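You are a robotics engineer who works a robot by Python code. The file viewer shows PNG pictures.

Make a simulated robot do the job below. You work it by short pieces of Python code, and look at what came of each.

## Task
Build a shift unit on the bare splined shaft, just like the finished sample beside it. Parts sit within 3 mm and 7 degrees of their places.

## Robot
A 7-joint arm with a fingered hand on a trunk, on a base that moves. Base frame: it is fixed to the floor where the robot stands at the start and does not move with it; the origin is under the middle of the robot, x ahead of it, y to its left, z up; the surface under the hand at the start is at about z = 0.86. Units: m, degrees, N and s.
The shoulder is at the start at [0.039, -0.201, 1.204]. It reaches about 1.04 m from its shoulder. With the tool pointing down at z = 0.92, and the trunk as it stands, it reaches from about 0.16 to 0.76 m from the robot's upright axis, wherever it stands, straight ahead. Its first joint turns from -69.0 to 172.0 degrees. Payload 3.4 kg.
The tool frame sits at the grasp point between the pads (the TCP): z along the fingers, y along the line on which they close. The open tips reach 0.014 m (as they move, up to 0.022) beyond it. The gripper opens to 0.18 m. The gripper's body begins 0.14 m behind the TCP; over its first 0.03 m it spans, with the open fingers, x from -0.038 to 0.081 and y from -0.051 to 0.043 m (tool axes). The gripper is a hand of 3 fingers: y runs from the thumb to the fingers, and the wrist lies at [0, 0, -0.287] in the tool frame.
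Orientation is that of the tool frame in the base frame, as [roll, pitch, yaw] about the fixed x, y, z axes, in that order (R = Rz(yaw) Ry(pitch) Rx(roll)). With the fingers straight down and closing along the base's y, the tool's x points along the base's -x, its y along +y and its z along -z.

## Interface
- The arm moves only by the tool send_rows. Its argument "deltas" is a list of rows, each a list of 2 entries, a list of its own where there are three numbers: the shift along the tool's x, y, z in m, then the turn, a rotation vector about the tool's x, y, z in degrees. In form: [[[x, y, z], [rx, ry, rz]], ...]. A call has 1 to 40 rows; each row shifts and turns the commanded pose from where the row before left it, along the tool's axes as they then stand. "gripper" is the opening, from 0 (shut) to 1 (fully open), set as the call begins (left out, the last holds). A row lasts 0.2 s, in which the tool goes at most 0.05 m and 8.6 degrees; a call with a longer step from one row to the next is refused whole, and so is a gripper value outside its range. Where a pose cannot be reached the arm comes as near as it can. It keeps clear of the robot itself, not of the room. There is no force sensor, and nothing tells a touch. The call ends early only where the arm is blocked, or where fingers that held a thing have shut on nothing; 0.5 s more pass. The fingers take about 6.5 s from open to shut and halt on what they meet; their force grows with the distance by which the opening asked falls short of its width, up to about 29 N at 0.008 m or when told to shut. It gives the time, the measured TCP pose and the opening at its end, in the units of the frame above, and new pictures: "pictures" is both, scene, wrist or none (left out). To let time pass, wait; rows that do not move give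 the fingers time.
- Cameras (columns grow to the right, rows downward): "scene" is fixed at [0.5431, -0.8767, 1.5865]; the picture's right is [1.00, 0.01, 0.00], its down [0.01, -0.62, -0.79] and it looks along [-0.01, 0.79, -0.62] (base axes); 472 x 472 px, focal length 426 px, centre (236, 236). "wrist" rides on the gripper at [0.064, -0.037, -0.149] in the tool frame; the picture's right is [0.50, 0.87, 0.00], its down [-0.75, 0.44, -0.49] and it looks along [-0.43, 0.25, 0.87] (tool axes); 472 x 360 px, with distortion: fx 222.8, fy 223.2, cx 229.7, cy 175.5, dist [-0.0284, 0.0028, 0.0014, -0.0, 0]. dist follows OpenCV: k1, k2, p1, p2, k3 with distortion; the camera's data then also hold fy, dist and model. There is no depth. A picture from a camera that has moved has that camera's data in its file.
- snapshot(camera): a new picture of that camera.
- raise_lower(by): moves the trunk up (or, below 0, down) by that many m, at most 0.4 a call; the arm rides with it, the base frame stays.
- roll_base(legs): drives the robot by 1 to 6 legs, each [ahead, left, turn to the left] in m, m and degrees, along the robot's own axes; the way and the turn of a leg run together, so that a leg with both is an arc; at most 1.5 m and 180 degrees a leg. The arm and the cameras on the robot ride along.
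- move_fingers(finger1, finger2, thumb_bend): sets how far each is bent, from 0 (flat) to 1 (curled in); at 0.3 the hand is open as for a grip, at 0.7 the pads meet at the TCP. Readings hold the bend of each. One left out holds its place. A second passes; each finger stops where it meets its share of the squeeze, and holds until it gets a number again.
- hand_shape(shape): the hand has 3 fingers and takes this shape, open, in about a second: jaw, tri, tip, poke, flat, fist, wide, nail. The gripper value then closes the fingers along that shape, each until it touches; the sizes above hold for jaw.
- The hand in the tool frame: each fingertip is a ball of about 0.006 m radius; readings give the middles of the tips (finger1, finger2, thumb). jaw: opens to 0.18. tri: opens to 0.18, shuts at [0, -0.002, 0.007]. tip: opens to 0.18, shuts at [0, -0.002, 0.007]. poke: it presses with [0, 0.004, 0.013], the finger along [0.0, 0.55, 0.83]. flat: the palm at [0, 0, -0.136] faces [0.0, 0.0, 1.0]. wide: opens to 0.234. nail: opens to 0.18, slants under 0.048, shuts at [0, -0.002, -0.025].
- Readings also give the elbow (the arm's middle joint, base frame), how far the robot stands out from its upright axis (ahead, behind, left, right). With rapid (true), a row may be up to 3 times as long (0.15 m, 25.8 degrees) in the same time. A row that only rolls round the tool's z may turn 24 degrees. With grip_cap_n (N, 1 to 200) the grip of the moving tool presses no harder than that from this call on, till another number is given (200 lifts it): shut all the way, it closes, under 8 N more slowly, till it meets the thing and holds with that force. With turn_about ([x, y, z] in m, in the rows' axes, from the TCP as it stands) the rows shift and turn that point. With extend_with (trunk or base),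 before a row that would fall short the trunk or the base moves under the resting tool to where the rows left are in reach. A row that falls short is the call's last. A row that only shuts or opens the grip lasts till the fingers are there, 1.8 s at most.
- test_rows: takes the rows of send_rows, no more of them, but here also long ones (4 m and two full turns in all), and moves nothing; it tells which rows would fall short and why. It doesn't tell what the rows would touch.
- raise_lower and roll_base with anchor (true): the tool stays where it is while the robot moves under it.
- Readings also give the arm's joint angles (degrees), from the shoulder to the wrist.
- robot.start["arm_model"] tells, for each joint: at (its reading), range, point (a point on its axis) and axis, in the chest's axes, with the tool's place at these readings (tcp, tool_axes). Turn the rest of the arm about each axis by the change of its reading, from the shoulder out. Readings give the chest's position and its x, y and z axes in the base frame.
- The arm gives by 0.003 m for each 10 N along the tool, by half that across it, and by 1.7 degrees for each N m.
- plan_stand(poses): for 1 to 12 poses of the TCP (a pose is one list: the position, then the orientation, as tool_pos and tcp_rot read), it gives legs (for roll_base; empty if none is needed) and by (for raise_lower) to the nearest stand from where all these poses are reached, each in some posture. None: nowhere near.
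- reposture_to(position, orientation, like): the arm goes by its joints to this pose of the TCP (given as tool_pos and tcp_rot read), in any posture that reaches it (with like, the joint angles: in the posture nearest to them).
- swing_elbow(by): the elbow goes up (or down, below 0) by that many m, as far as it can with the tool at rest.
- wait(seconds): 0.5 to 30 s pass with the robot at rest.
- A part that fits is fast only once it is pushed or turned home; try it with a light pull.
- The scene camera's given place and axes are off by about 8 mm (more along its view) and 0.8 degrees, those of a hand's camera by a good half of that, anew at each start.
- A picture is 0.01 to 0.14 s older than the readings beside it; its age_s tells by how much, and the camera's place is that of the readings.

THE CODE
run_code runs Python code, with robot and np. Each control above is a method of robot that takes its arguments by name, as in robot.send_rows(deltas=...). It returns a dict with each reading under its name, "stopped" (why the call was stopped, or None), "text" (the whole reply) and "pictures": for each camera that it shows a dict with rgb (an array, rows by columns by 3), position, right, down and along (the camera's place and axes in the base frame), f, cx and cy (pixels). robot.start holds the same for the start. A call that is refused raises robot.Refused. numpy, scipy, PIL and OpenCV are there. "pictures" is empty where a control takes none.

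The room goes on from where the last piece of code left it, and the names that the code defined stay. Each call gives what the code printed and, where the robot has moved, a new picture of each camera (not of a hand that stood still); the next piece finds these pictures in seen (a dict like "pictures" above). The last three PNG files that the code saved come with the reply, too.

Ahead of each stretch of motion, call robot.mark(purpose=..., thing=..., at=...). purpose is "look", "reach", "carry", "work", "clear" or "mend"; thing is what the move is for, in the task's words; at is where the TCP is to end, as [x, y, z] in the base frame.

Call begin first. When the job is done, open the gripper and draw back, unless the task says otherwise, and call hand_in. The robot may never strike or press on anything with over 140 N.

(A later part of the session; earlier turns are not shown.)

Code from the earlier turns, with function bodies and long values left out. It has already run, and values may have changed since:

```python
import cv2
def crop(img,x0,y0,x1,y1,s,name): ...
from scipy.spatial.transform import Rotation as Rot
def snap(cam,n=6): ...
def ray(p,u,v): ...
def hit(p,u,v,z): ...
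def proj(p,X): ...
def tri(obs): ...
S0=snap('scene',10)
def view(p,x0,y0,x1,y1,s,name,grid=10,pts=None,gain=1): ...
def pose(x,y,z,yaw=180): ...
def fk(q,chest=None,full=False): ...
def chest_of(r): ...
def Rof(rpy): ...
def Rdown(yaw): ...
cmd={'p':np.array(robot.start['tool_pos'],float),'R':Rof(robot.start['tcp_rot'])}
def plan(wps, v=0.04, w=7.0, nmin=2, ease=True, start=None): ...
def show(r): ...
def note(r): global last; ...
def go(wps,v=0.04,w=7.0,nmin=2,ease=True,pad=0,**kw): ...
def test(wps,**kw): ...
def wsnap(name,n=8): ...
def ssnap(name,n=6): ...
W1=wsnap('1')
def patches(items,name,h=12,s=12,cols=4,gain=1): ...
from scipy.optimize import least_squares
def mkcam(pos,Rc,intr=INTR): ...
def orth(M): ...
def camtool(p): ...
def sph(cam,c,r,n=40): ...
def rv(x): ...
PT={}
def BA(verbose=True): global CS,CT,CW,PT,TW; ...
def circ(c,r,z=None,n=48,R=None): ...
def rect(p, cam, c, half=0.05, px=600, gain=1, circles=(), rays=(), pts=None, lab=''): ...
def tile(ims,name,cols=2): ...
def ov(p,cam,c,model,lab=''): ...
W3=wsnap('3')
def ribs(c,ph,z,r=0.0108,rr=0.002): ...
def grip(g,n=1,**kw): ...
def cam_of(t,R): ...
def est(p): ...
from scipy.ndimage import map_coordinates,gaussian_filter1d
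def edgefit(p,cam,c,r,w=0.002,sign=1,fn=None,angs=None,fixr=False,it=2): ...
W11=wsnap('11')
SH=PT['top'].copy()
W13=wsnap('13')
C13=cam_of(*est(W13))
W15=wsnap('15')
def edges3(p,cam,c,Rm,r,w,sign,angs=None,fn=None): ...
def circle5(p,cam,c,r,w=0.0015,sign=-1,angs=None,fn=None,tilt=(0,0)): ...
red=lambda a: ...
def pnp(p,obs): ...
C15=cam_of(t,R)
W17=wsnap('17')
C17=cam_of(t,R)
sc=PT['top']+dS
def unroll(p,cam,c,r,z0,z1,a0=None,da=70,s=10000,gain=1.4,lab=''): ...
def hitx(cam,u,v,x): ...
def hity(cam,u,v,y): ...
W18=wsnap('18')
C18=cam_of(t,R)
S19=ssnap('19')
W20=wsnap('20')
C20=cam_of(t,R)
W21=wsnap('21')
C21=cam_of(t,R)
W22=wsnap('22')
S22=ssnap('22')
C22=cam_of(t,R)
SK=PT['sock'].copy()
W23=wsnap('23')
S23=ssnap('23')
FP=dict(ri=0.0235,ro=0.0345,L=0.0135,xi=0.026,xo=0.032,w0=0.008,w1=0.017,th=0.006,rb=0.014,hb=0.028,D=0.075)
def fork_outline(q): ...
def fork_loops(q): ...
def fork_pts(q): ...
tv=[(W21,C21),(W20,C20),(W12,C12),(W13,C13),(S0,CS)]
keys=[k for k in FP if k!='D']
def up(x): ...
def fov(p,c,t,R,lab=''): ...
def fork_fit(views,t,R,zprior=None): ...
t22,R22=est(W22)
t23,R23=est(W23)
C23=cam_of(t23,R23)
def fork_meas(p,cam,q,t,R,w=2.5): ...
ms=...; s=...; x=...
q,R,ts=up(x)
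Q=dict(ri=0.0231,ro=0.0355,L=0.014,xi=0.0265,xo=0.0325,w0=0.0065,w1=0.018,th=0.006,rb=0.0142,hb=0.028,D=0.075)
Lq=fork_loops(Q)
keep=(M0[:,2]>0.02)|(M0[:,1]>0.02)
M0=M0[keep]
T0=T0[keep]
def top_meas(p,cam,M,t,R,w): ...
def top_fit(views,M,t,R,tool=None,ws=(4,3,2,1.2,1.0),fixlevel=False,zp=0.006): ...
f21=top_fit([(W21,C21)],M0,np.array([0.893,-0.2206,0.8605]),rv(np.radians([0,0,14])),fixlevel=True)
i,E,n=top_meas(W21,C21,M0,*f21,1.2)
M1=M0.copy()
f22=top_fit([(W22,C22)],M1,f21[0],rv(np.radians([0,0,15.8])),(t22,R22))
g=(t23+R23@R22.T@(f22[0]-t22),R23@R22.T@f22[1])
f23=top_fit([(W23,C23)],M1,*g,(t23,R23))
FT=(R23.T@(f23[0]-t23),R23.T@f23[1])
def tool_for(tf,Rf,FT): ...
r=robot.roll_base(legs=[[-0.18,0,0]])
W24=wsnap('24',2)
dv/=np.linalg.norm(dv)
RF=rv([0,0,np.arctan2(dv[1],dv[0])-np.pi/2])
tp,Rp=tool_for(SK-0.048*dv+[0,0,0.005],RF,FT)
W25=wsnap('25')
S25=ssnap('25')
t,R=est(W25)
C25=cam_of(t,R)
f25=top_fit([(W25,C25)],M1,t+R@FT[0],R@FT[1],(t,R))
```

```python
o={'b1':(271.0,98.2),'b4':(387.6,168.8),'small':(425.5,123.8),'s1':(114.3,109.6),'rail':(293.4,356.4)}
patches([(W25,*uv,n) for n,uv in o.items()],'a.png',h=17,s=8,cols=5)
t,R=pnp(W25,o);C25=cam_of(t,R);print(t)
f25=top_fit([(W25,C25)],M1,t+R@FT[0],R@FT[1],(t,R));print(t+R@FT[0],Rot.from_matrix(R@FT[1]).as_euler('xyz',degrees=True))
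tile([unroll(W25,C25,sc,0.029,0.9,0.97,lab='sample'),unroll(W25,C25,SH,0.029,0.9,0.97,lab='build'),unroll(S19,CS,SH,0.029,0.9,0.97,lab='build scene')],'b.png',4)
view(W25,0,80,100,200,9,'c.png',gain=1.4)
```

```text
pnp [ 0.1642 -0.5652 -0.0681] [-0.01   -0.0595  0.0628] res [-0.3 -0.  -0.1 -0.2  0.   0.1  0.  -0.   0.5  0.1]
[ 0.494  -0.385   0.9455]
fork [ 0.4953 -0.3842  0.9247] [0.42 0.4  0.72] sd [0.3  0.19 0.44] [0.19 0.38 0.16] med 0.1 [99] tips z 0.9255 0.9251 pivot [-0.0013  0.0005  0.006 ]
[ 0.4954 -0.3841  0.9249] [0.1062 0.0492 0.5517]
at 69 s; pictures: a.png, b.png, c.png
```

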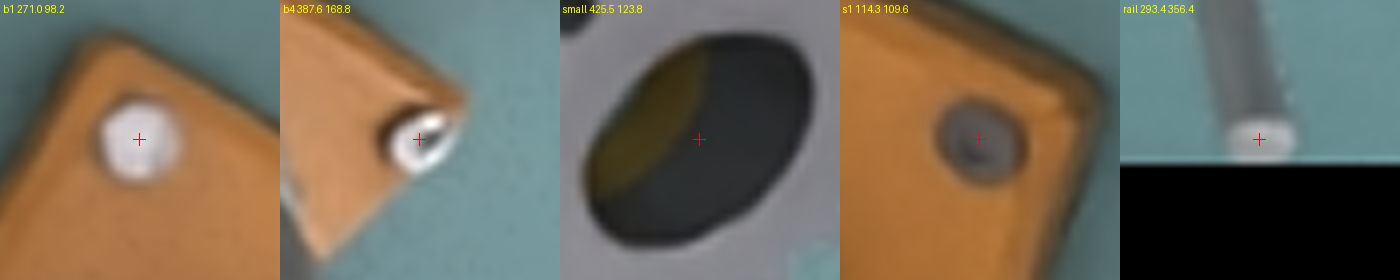

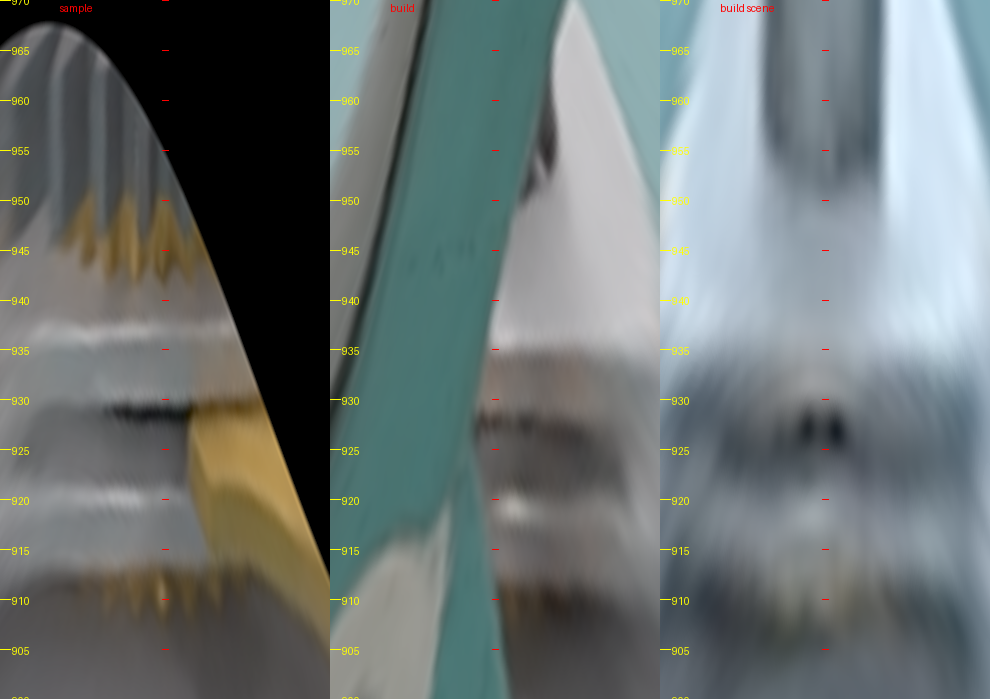

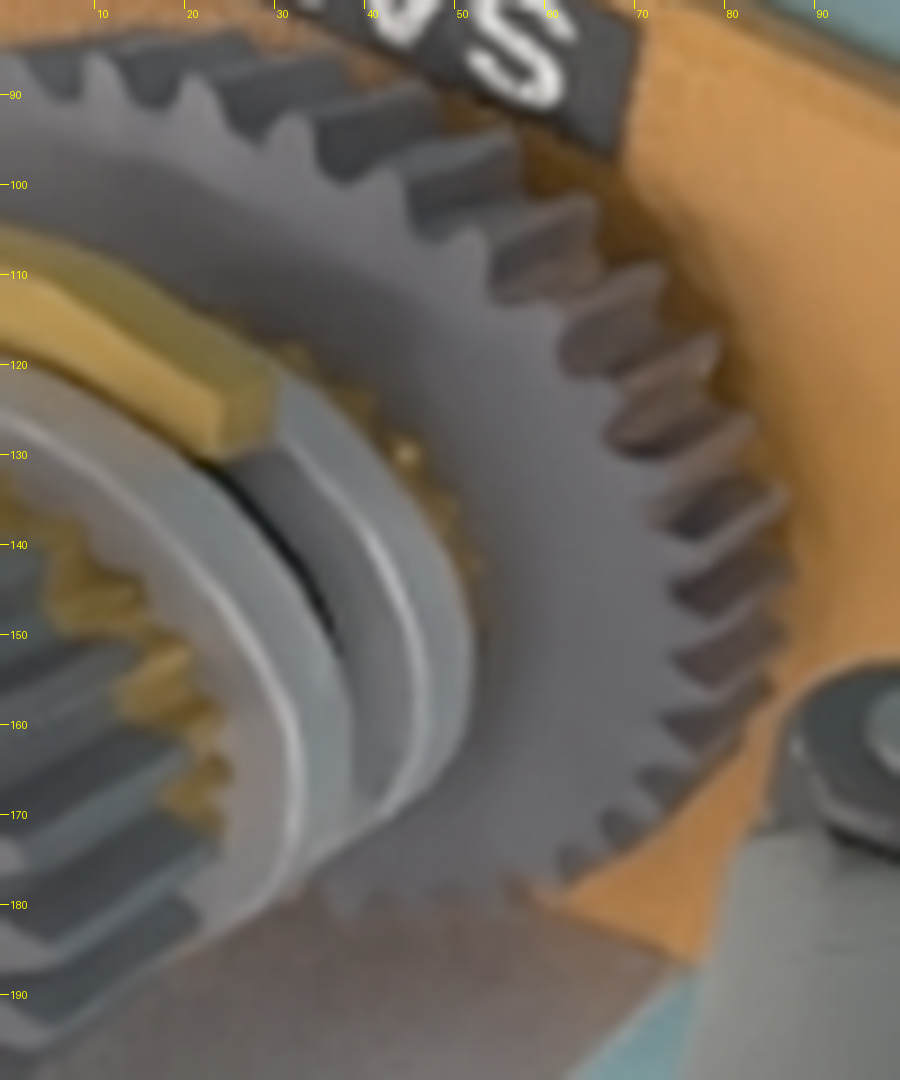

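```python
cmd['p']=t.copy();cmd['R']=R.copy()
FT=(R.T@(0.5*(f25[0]+t+R@FT[0])-t),orth(0.5*(R.T@f25[1]+FT[1])))
def fk_at(off,z=0.9206): return np.r_[(SK-off*dv)[:2],z]-cmd['R']@FT[0]
go([(fk_at(0.042),None),(fk_at(0.036),None),(fk_at(0.019),None)],v=0.004)
W26=wsnap('26');S26=ssnap('26');t,R=est(W26);C26=cam_of(t,R);print(t)
f26=top_fit([(W26,C26)],M1,t+R@FT[0],R@FT[1],(t,R))
view(S26,165,270,255,380,9,'b.png')
patches([fov(W26,C26,*f26)],'c.png',h=68,s=8,cols=2)
```

```text
t 70.8 stop None pos [0.492, -0.3587, 0.9415] rot [177.7, -0.1, 178.9] open 0.0275 | cmd [ 0.4932 -0.3555  0.9413] err mm [-1.1792 -3.1732  0.2277]
  tips [[0.0124, 0.0052, 0.0053], [-0.0152, 0.0063, 0.0054], [-0.0007, -0.0202, 0.0066]] bend [0.67, 0.66, 0.63] q [96.8, 58.8, -90.5, 122.2, 93.5, -89.4, -25.4] elbow [0.2403, -0.6374, 1.2232] chest [-0.0003, -0.1301, 1.2114] base [-0.0222, -0.1216, 0.0]
[ 0.4911 -0.3587  0.9409]
fork [ 0.4929 -0.3606  0.9201] [ 2.54 -0.16  0.06] sd [0.3  0.22 0.47] [0.22 0.39 0.15] med 0.18 [95] tips z 0.9239 0.9241 pivot [-0.0018 -0.0028  0.006 ]
at 71 s; pictures: scene, wrist, b.png, c.png
```

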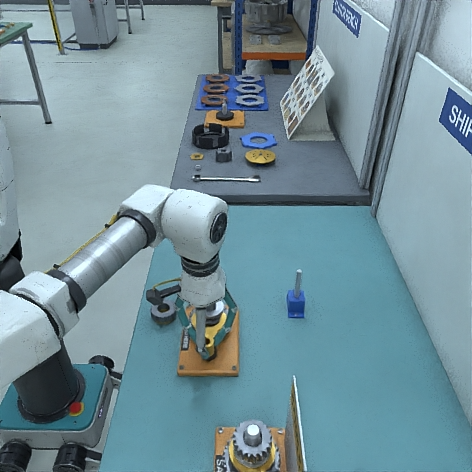

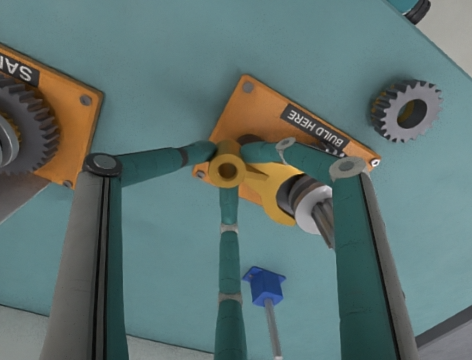

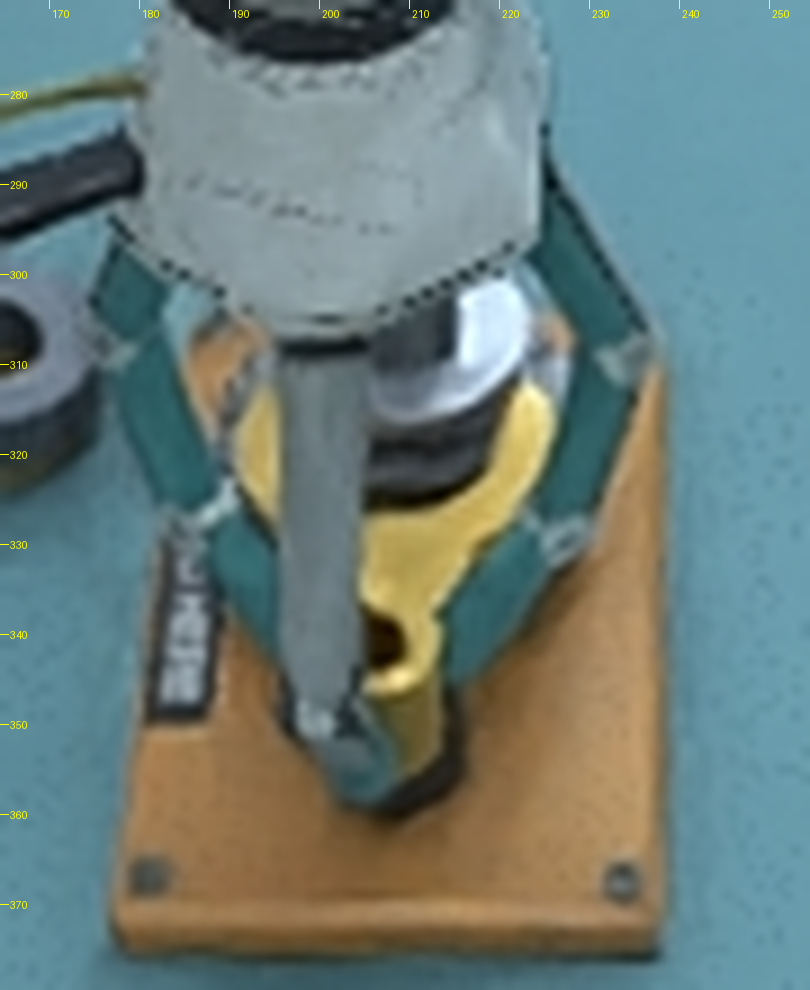

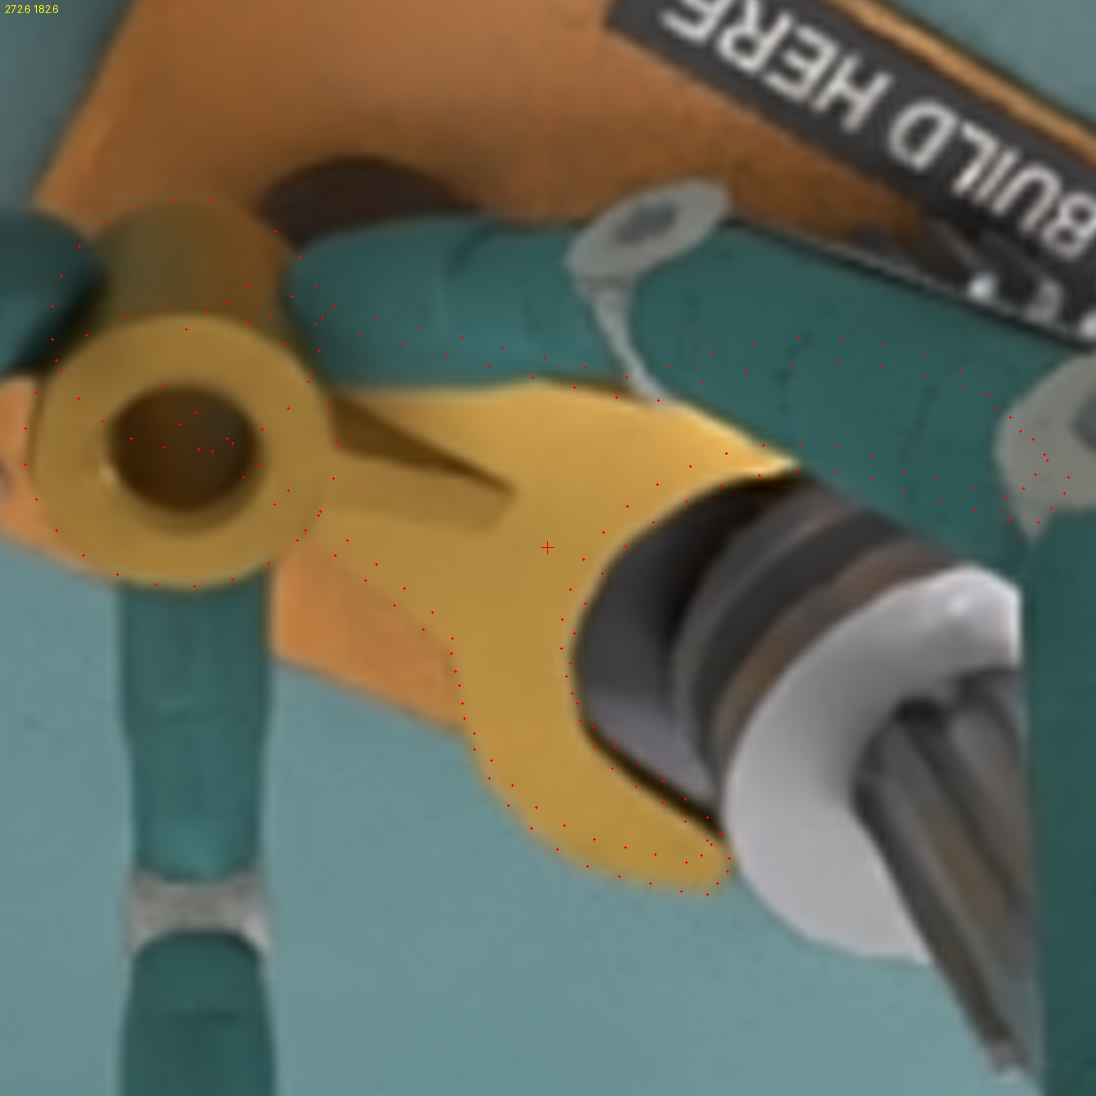

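```python
robot.mark(purpose='mend',thing='shift fork',at=[SK[0],SK[1],0.942])
Rn=rv(np.radians([-1.0,0,0]))@cmd['R']
tp=np.r_[(SK-0.029*dv)[:2],0.9218]-Rn@FT[0]
go([(tp,Rn)],v=0.005)
W27=wsnap('27');S27=ssnap('27');t,R=est(W27);C27=cam_of(t,R);print(t)
f27=top_fit([(W27,C27)],M1,t+R@FT[0],R@FT[1],(t,R))
nm=['b1','b2','b4','small','s1','s2']
patches([(W27,*proj(C27,PT[n])[0],n) for n in nm]+[(W26,*proj(C26,PT[n])[0],n) for n in nm],'a.png',h=17,s=7,cols=6)
view(S27,165,270,255,380,9,'b.png')
patches([fov(W27,C27,*f27)],'c.png',h=68,s=8,cols=2)
```

```text
t 72.0 stop None pos [0.4935, -0.3641, 0.9416] rot [178.5, 0.4, 179.1] open 0.0275 | cmd [ 0.4933 -0.3652  0.9425] err mm [ 0.2085  1.0652 -0.8843]
  tips [[0.014, 0.0068, 0.0067], [-0.0137, 0.0079, 0.0058], [-0.0001, -0.0181, 0.0061]] bend [0.66, 0.66, 0.63] q [96.9, 59.2, -90.6, 122.3, 92.8, -89.8, -26.1] elbow [0.2381, -0.6365, 1.2266] chest [-0.0003, -0.1273, 1.2106] base [-0.0222, -0.1214, 0.0]
[ 0.4927 -0.3638  0.9416]
fork [ 0.494  -0.3642  0.9209] [ 0.44 -0.79  1.95] sd [0.31 0.21 0.46] [0.22 0.43 0.17] med 0.11 [91] tips z 0.9212 0.922 pivot [-0.0011 -0.0006  0.0059]
at 72 s; pictures: scene, wrist, a.png, b.png, c.png
```

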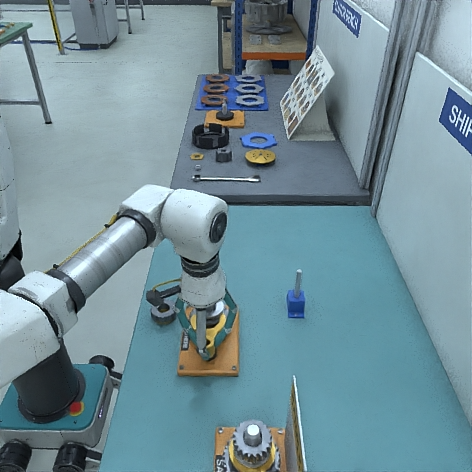

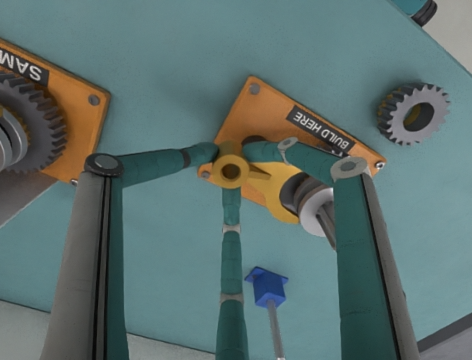

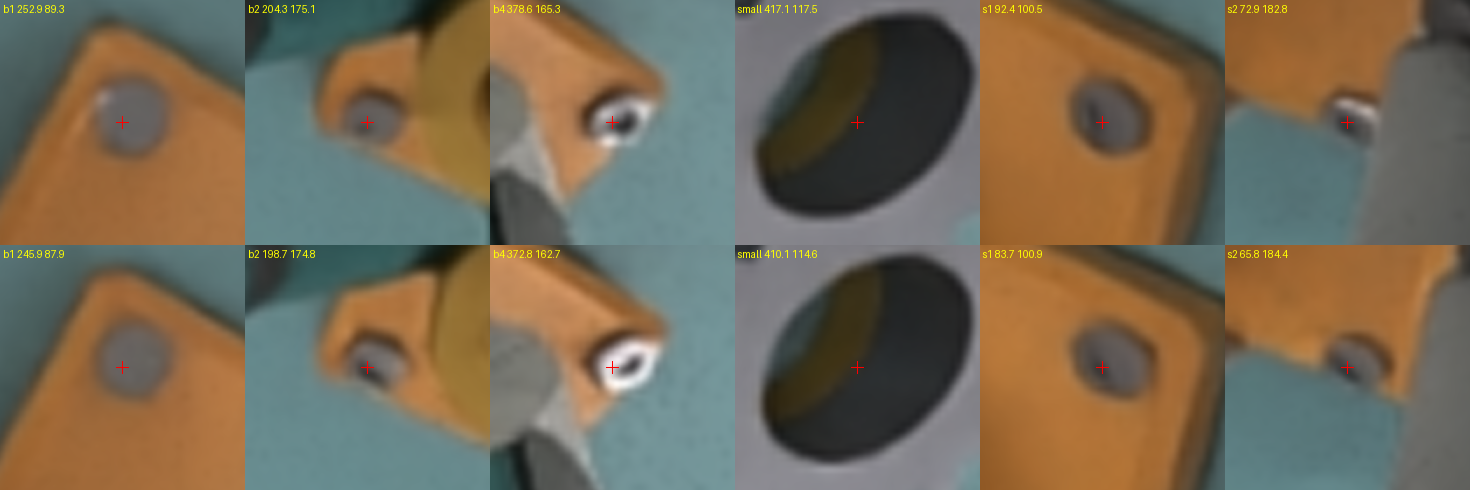

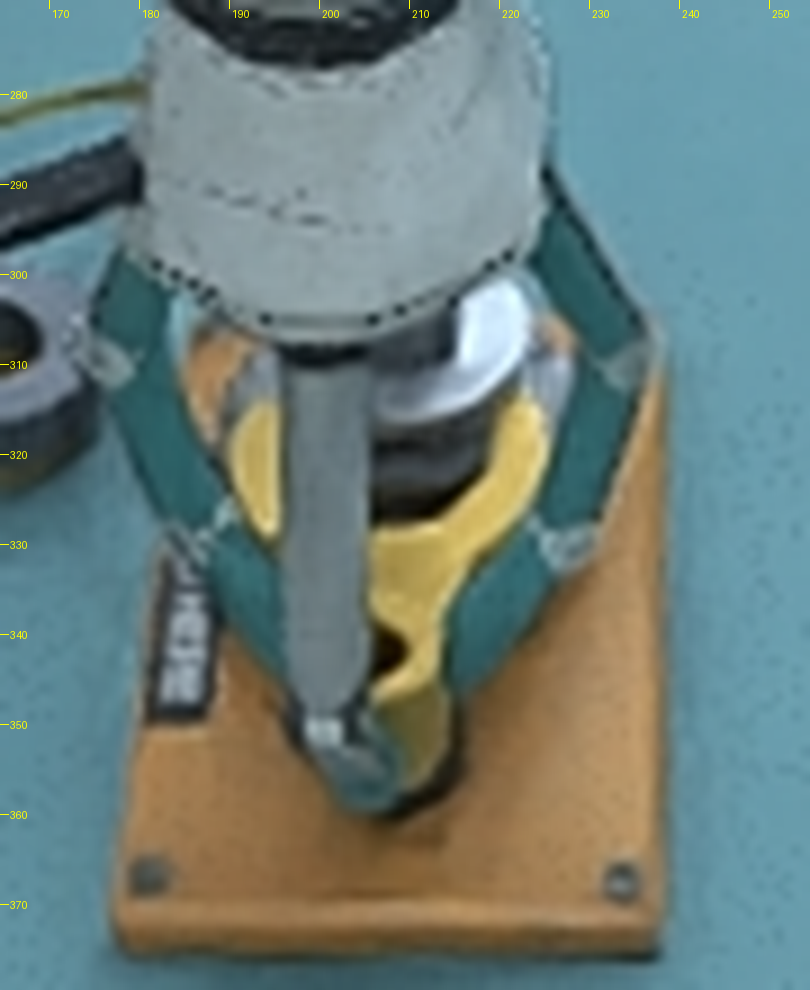

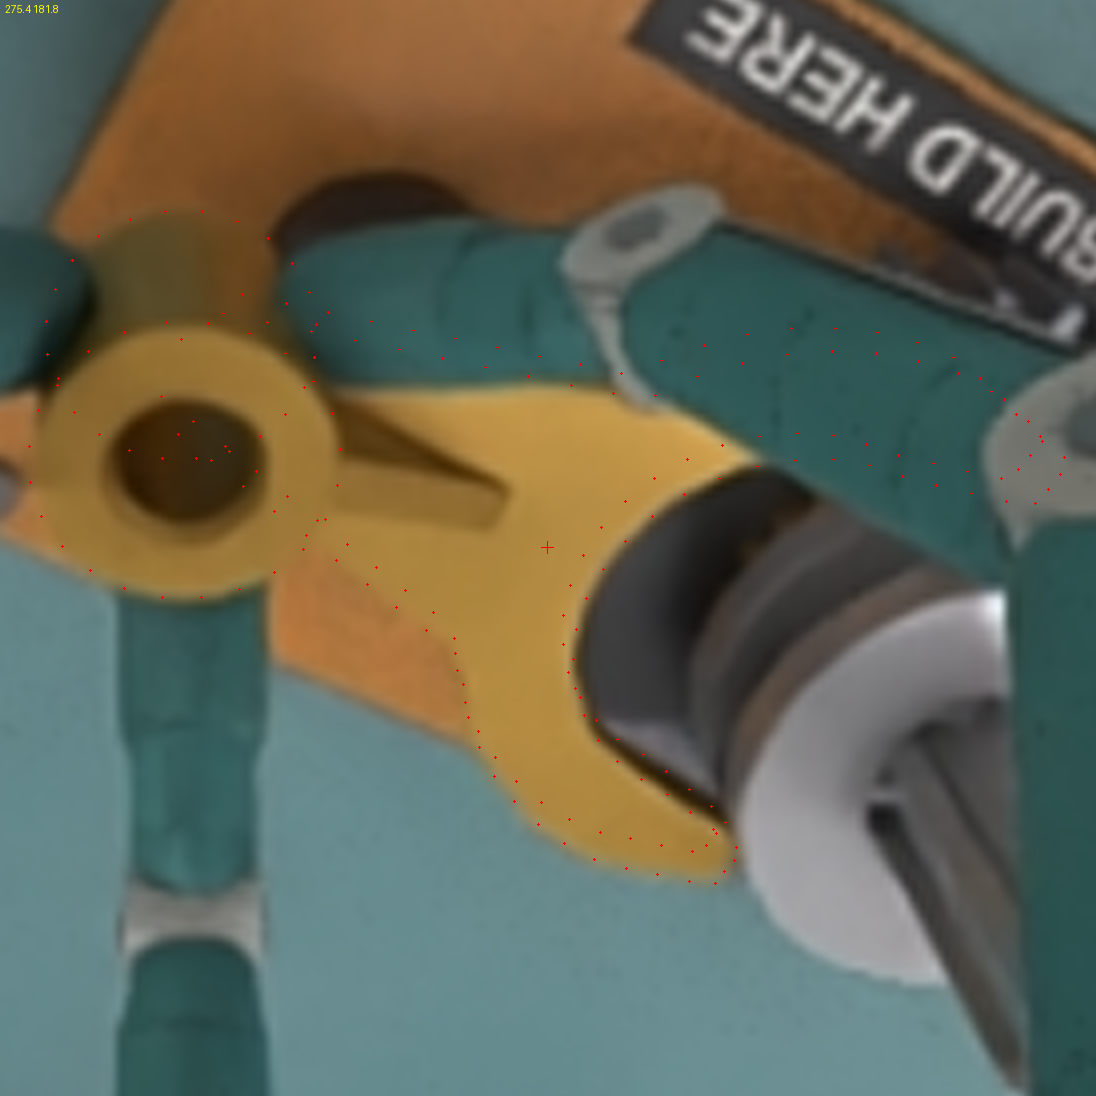

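```python
def offs(cam,d): return {n:proj(cam,PT[n])[0]+np.array(v)/7 for n,v in d.items()}
o27=offs(C27,{'b1':(9,-7),'b2':(7,-3),'b4':(8,-3),'small':(8,-8),'s1':(9,-7),'s2':(8,-4)})
o26=offs(C26,{'b1':(11,-7),'b2':(11,-4),'b4':(13,-3),'small':(11,-8),'s1':(12,-7),'s2':(12,-6)})
t,R=pnp(W26,o26);C26=cam_of(t,R);print(t);top_fit([(W26,C26)],M1,*f26,(t,R));top_fit([(W26,C26),(S26,CS)],M1,*f26,(t,R))
t,R=pnp(W27,o27);C27=cam_of(t,R);print(t);f27=top_fit([(W27,C27)],M1,*f27,(t,R));f27b=top_fit([(W27,C27),(S27,CS)],M1,*f27,(t,R))
print('fork centre',f27[0]+f27[1]@[0,0.075,0],SH)
patches([fov(S26,CS,*f26),fov(S27,CS,*f27)],'c.png',h=28,s=12,cols=2)
```

```text
pnp [ 1.3963 -0.9606  0.3613] [-0.0555 -0.0181 -0.0293] res [ 0.1  0.1 -0.1 -0.2 -0.3 -0.3  0.2  0.2  0.   0.1 -0.2  0.1]
[ 0.4925 -0.3597  0.9413]
fork [ 0.4943 -0.3616  0.9205] [ 2.49 -0.17  0.04] sd [0.3  0.22 0.47] [0.22 0.39 0.15] med 0.18 [95] tips z 0.9242 0.9244 pivot [-0.0018 -0.0028  0.0059]
fork [ 0.4939 -0.3619  0.9211] [ 2.22 -0.18 -0.05] sd [0.25 0.18 0.35] [0.2  0.38 0.15] med 0.15 [95, 101] tips z 0.9244 0.9246 pivot [-0.0015 -0.003   0.0053]
pnp [ 1.1711 -0.6391  0.3324] [-0.023   0.0035 -0.0183] res [-0.   0.1  0.  -0.3 -0.  -0.3  0.1  0.3 -0.1  0.2 -0.1 -0.1]
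[ 0.4939 -0.3644  0.942 ]
fork [ 0.4952 -0.3648  0.9213] [ 0.42 -0.78  1.93] sd [0.31 0.21 0.46] [0.22 0.43 0.17] med 0.11 [91] tips z 0.9215 0.9223 pivot [-0.0011 -0.0007  0.0059]
fork [ 0.495  -0.365   0.9218] [ 0.16 -0.93  1.87] sd [0.24 0.17 0.34] [0.19 0.36 0.15] med 0.12 [91, 115] tips z 0.9215 0.9225 pivot [-0.0009 -0.0008  0.0054]
fork centre [ 0.4927 -0.2899  0.9218] [ 0.4935 -0.2604  0.983 ]
at 72 s; pictures: c.png
```

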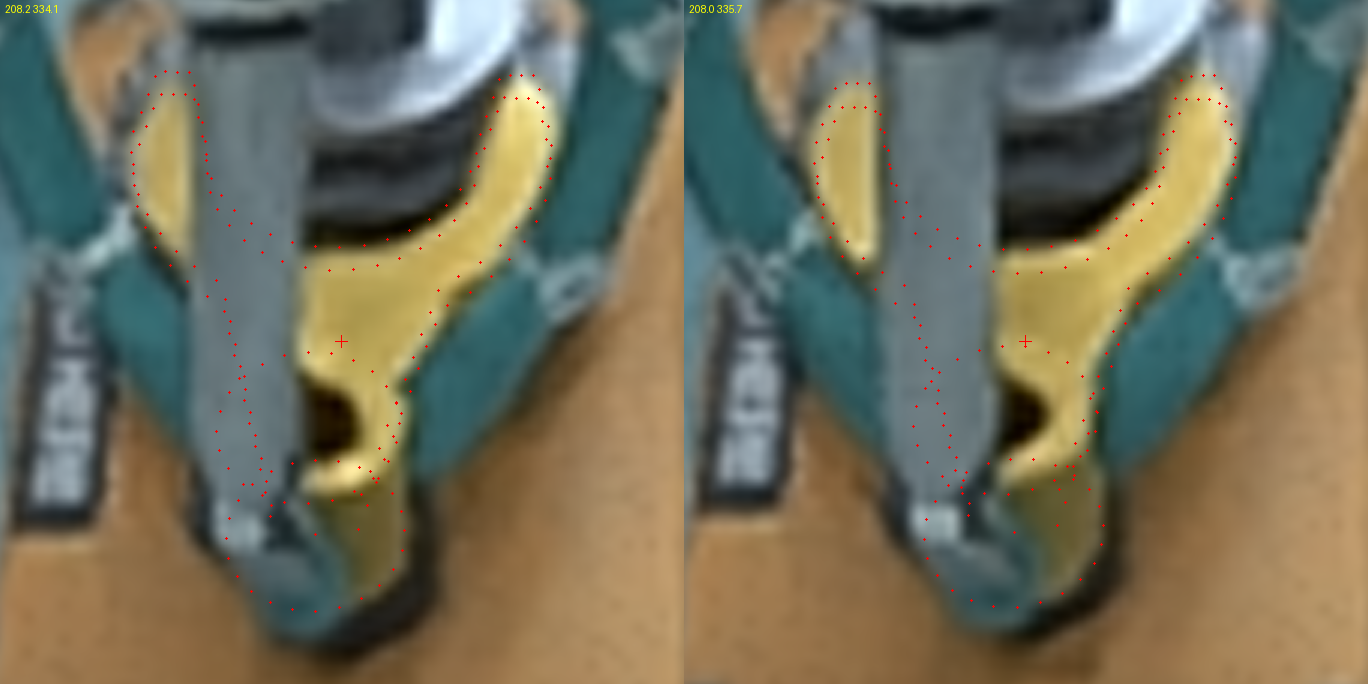

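```python
robot.mark(purpose='carry',thing='shift fork',at=[SK[0],SK[1],0.942])
cmd['p']=t.copy();cmd['R']=R.copy()
FT=(R.T@(f27[0]-t),R.T@f27[1])
Rf=Rof([-0.55,-0.3,0.8]);Rn=Rf@FT[1].T
def fk_at(off,z): return np.r_[(SK-off*dv)[:2],z]-Rn@FT[0]
go([(fk_at(0.0285,0.9222),Rn),(fk_at(0.020,0.9222),None)],v=0.003,w=0.8)
W28=wsnap('28');S28=ssnap('28');t,R=est(W28);C28=cam_of(t,R);print(t)
f28=top_fit([(W28,C28)],M1,t+R@FT[0],R@FT[1],(t,R))
patches([(W28,*proj(C28,PT[n])[0],n) for n in nm],'a.png',h=17,s=7,cols=6)
view(S28,165,270,255,380,9,'b.png')
patches([fov(W28,C28,*f28)],'c.png',h=68,s=8,cols=2)
```

```text
t 73.8 stop None pos [0.493, -0.3542, 0.9431] rot [179.5, -0.4, 178.0] open 0.0275 | cmd [ 0.4934 -0.3549  0.9429] err mm [-0.379   0.6657  0.2111]
  tips [[0.014, 0.0068, 0.0067], [-0.0137, 0.0079, 0.0058], [-0.0001, -0.0181, 0.0061]] bend [0.66, 0.66, 0.63] q [97.0, 57.3, -90.6, 122.0, 93.2, -91.0, -23.3] elbow [0.2494, -0.6288, 1.2237] chest [-0.0003, -0.1273, 1.2106] base [-0.0222, -0.1215, 0.0]
[ 0.4925 -0.3541  0.9435]
fork [ 0.4938 -0.3551  0.9225] [-1.2  -0.67  1.06] sd [0.38 0.21 0.48] [0.24 0.54 0.28] med 0.12 [76] tips z 0.9203 0.921 pivot [-0.0012 -0.0006  0.0062]
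at 74 s; pictures: scene, wrist, a.png, b.png, c.png
```

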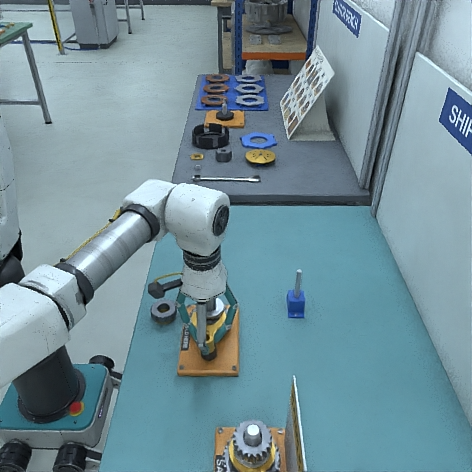

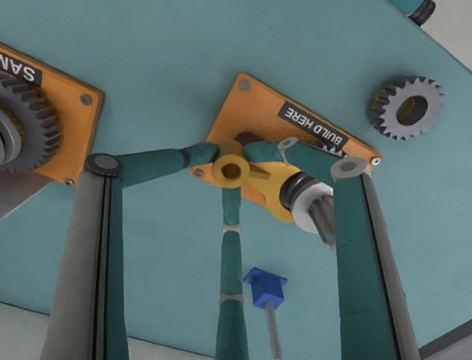

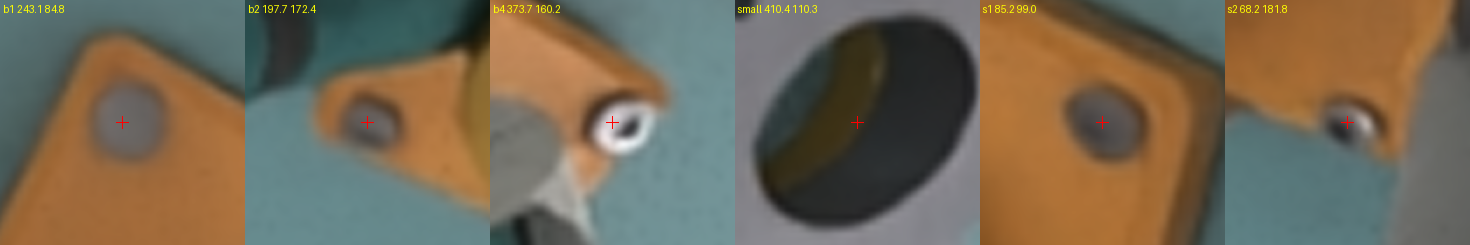

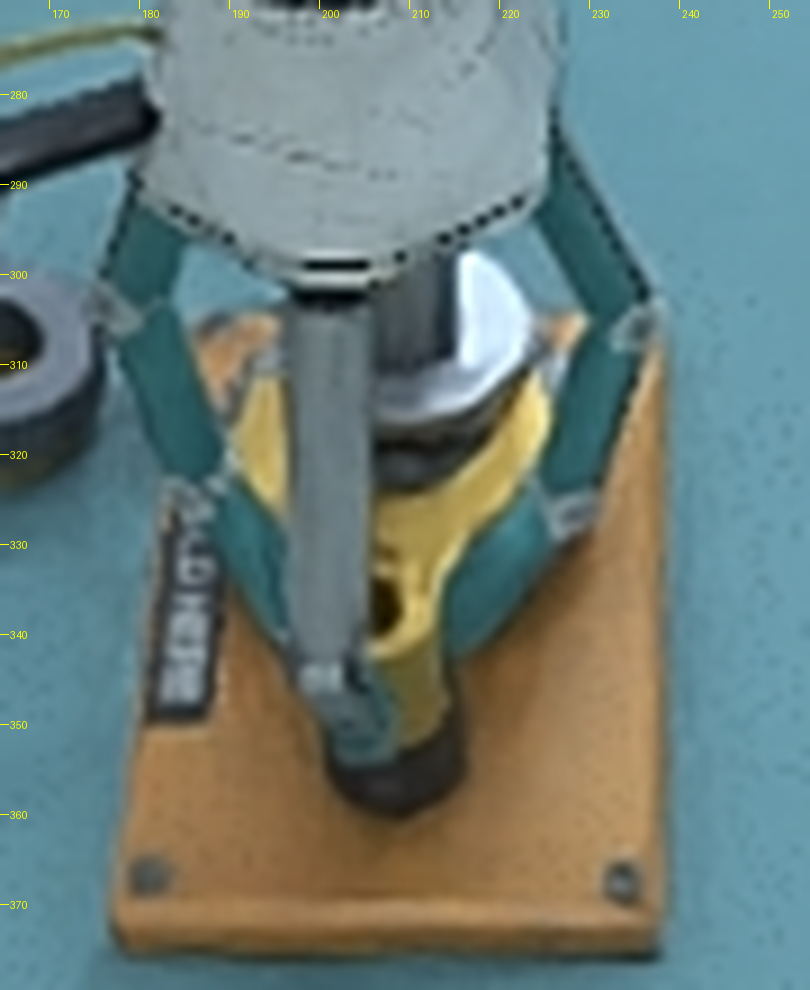

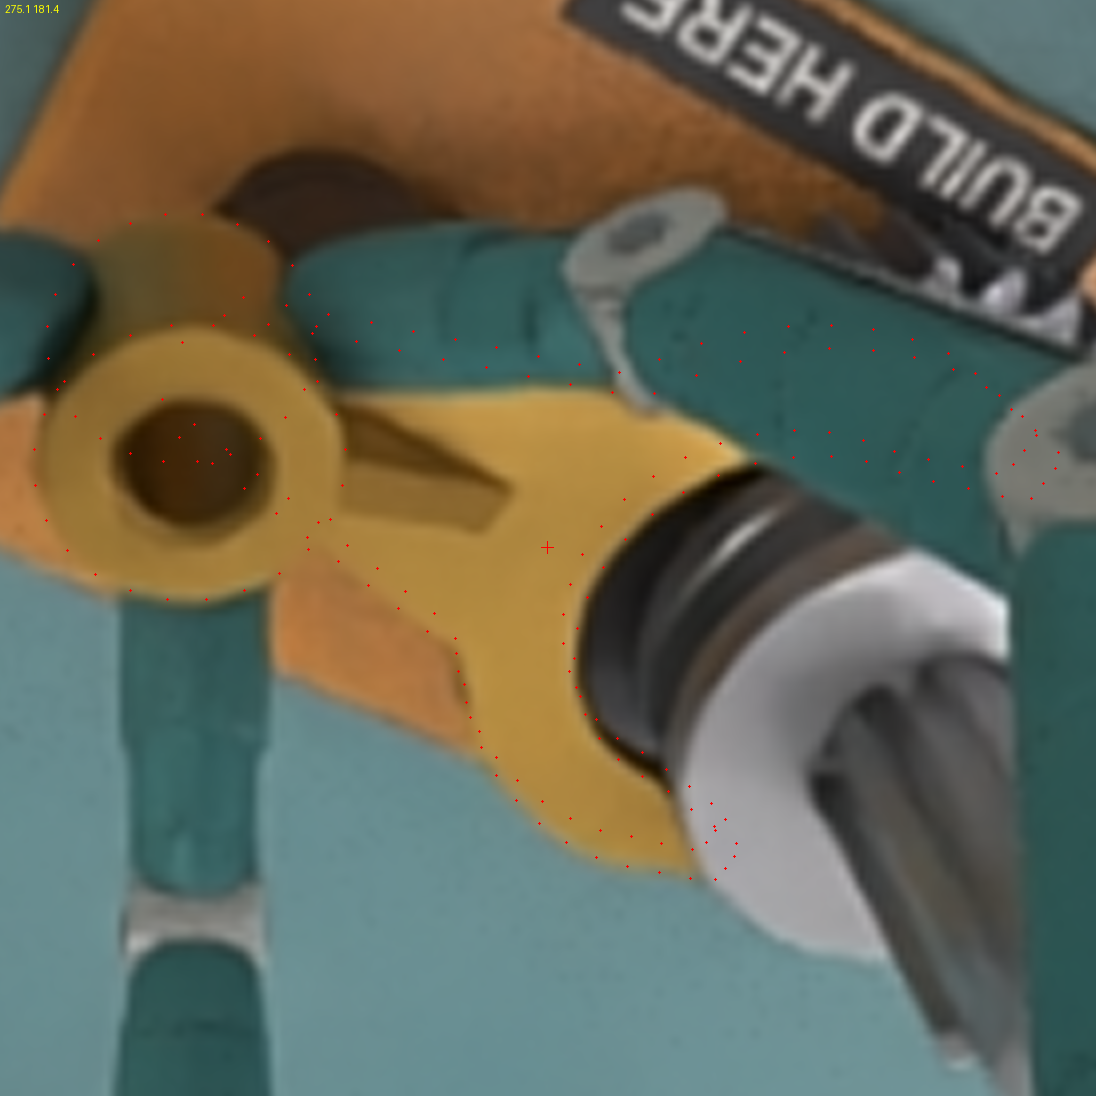

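```python
o28=offs(C28,{'b1':(7,-2),'b2':(5,-1),'b4':(9,2),'small':(9,0),'s1':(4,0),'s2':(5,-1)})
t,R=pnp(W28,o28);C28=cam_of(t,R);print(t,t+R@FT[0])
cmd['p']=t.copy();cmd['R']=R.copy();Rn=rv(np.radians([0.3,0.2,0]))@R
go([(fk_at(0.0,0.9218),Rn)],v=0.004)
W29=wsnap('29');S29=ssnap('29');t,R=est(W29);C29=cam_of(t,R);print(t)
f29=top_fit([(W29,C29)],M1,t+R@FT[0],R@FT[1],(t,R),ws=(2,1.2,1))
patches([(W29,*proj(C29,PT[n])[0],n) for n in nm],'a.png',h=17,s=7,cols=6)
view(S29,165,270,255,380,9,'b.png')
patches([fov(W29,C29,*f29)],'c.png',h=68,s=8,cols=2)
```

```text
pnp [ 0.5134 -0.635  -0.3525] [-0.0404 -0.0327  0.0026] res [-0.   0.1  0.   0.1 -0.2 -0.2  0.  -0.   0.1 -0.2 -0.1  0.1]
[ 0.493  -0.3548  0.9431] [ 0.4941 -0.3555  0.9224]
t 75.4 stop None pos [0.4932, -0.3345, 0.9432] rot [179.2, -0.4, 178.0] open 0.0274 | cmd [ 0.4933 -0.335   0.9425] err mm [-0.0908  0.4983  0.6992]
  tips [[0.0126, 0.0071, 0.0067], [-0.0152, 0.0069, 0.0072], [-0.0001, -0.0181, 0.0061]] bend [0.66, 0.66, 0.63] q [97.9, 55.3, -91.6, 122.2, 93.7, -90.0, -21.2] elbow [0.2606, -0.6205, 1.2301] chest [-0.0002, -0.1272, 1.2101] base [-0.0222, -0.1215, 0.0]
[ 0.4932 -0.3343  0.9425]
fork [ 0.494  -0.3351  0.9218] [-0.24  0.65 -0.56] sd [0.47 0.23 0.49] [0.34 0.73 0.35] med 0.11 [61] tips z 0.9217 0.9211 pivot [-0.0011 -0.0008  0.0058]
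at 75 s; pictures: scene, wrist, a.png, b.png, c.png
```

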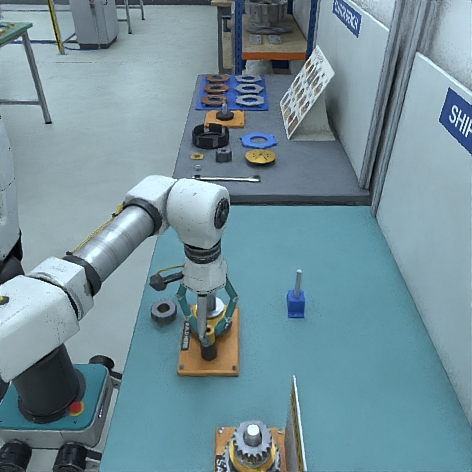

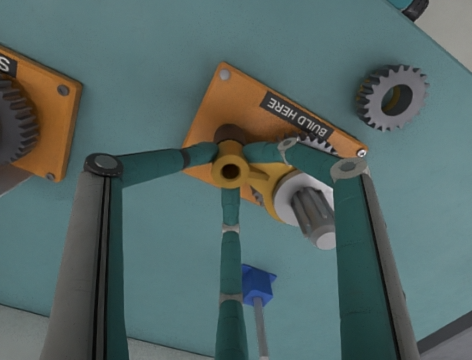

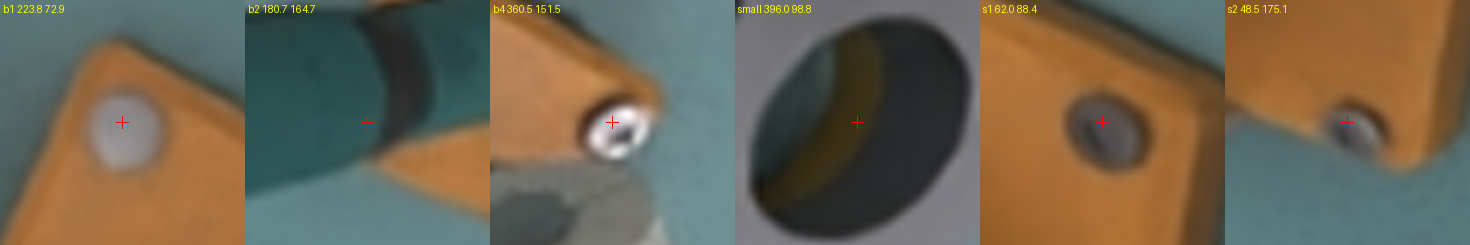

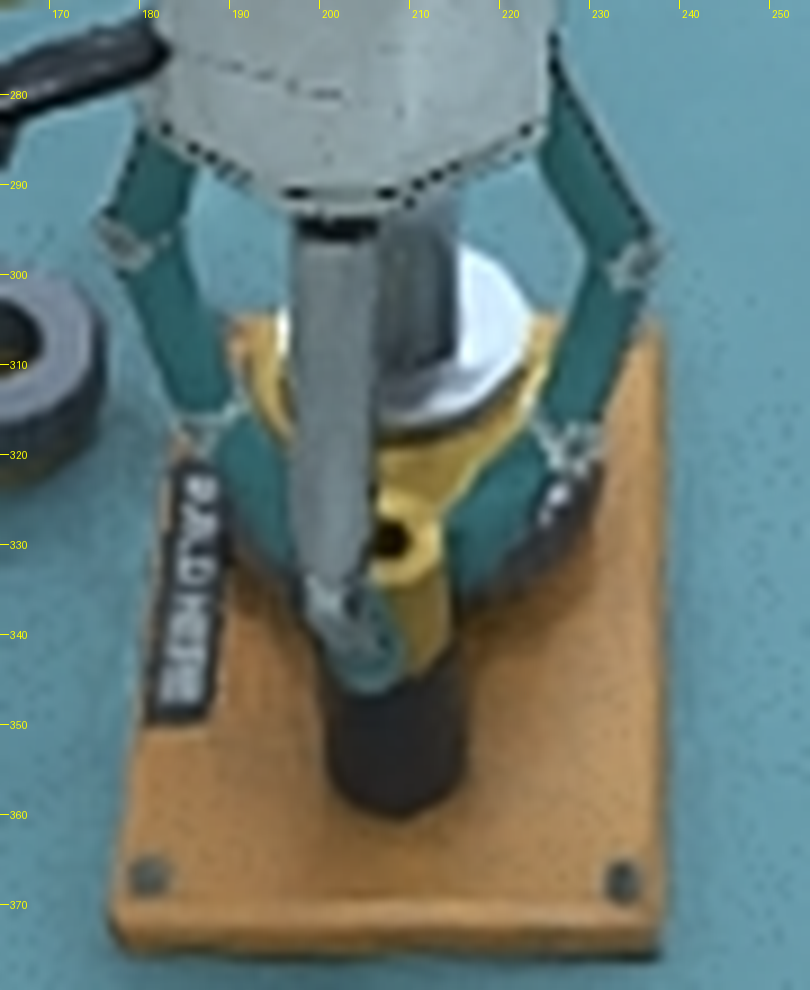

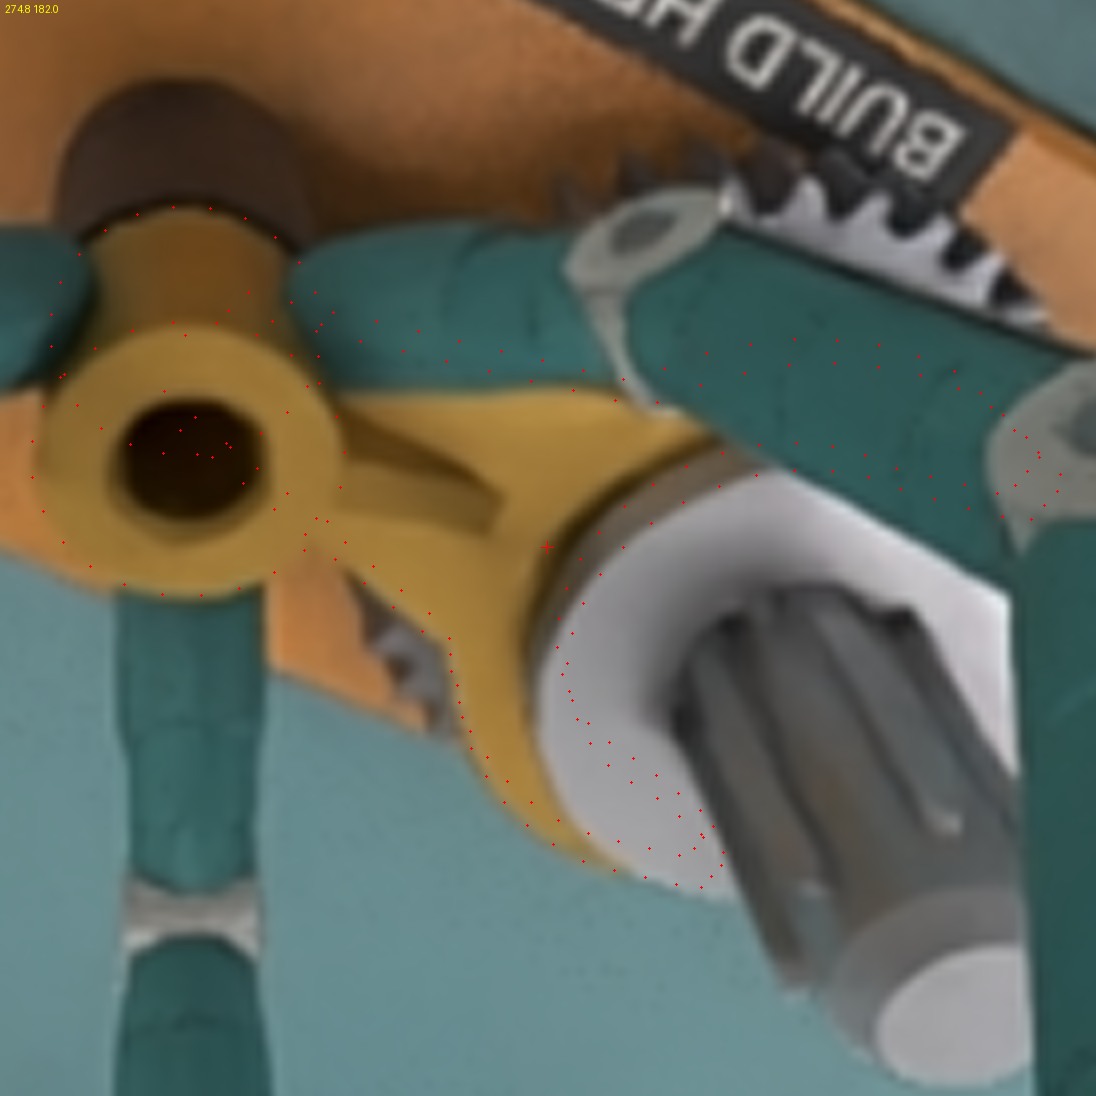

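```python
o29=offs(C29,{'b1':(3,8),'b4':(5,7),'small':(3,6),'s1':(5,9),'s2':(7,5)})
t,R=pnp(W29,o29);C29=cam_of(t,R);print(t)
f29=top_fit([(W29,C29)],M1,t+R@FT[0],R@FT[1],(t,R),ws=(2,1.2,1))
print('boss top',f29[0]+f29[1]@[0,0,0.028],'socket',SK)
print('scene hole',edgefit(S29,CS,[SK[0],SK[1],0.9495],0.0065,w=0.003,angs=np.arange(-110,110,5),fn=red))
for p,c in ((W17,C17),(W18,C18),(W15,C15),(W3,CW['3']),(W11,CW['11']),(W1,CW['1'])):
    a0=np.degrees(np.arctan2(*(SK-c['position'])[[1,0]]))
    print(edgefit(p,c,SK,0.0153,w=0.002,angs=np.arange(a0-85,a0+85,4),fn=red),edgefit(p,c,SK,0.006,w=0.002))
pts=np.vstack([proj(C29,circ(SK,0.0153,z)) for z in (0.874,0.9198)])
patches([(W29,231,160,'',pts)],'a.png',h=42,s=10,gain=1.5)
```

```text
pnp [-0.5592 -0.8241 -0.2336] [-0.0452 -0.0185 -0.0452] res [ 0.1 -0.  -0.3 -0.2  0.   0.1  0.1 -0.1 -0.2  0.1]
[ 0.4927 -0.3351  0.9422]
fork [ 0.4935 -0.3359  0.9216] [-0.28  0.63 -0.61] sd [0.47 0.23 0.49] [0.34 0.73 0.35] med 0.11 [61] tips z 0.9214 0.9208 pivot [-0.0011 -0.0008  0.0058]
boss top [ 0.4938 -0.3358  0.9496] socket [ 0.4943 -0.3357  0.9198]
scene hole (array([ 0.4957, -0.3352,  0.9495]), np.float64(0.004795866224487796), np.float64(0.1639717758760975))
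(array([ 0.4939, -0.335 ,  0.9198]), np.float64(0.015882070268735102), np.float64(0.0676545836538131)) (array([ 0.4936, -0.3358,  0.9198]), np.float64(0.006954823070319053), np.float64(0.24274029900428312))
(array([ 0.4938, -0.3351,  0.9198]), np.float64(0.015889551334554018), np.float64(0.0671376355434114)) (array([ 0.4934, -0.3359,  0.9198]), np.float64(0.0068723602043162186), np.float64(0.23894450577118279))
(array([ 0.4946, -0.3354,  0.9198]), np.float64(0.01592591583399574), np.float64(0.13063509909034057)) (array([ 0.4941, -0.3355,  0.9198]), np.float64(0.0066933288602721375), np.float64(0.20358971352418603))
(array([ 0.4953, -0.3361,  0.9198]), np.float64(0.015460699304565175), np.float64(0.3060374710636502)) (array([ 0.4944, -0.3355,  0.9198]), np.float64(0.006689648151803219), np.float64(0.2791537988260837))
(array([ 0.4946, -0.3355,  0.9198]), np.float64(0.015867558567642673), np.float64(0.0985838591586706)) (array([ 0.4938, -0.3349,  0.9198]), np.float64(0.0061724535582829915), np.float64(0.11336848264176073))
(array([ 0.4942, -0.3355,  0.9198]), np.float64(0.016148367567784094), np.float64(0.1378517724313355)) (array([ 0.4944, -0.3355,  0.9198]), np.float64(0.006941266164026329), np.float64(0.1253454965420165))
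at 75 s; pictures: a.png
```

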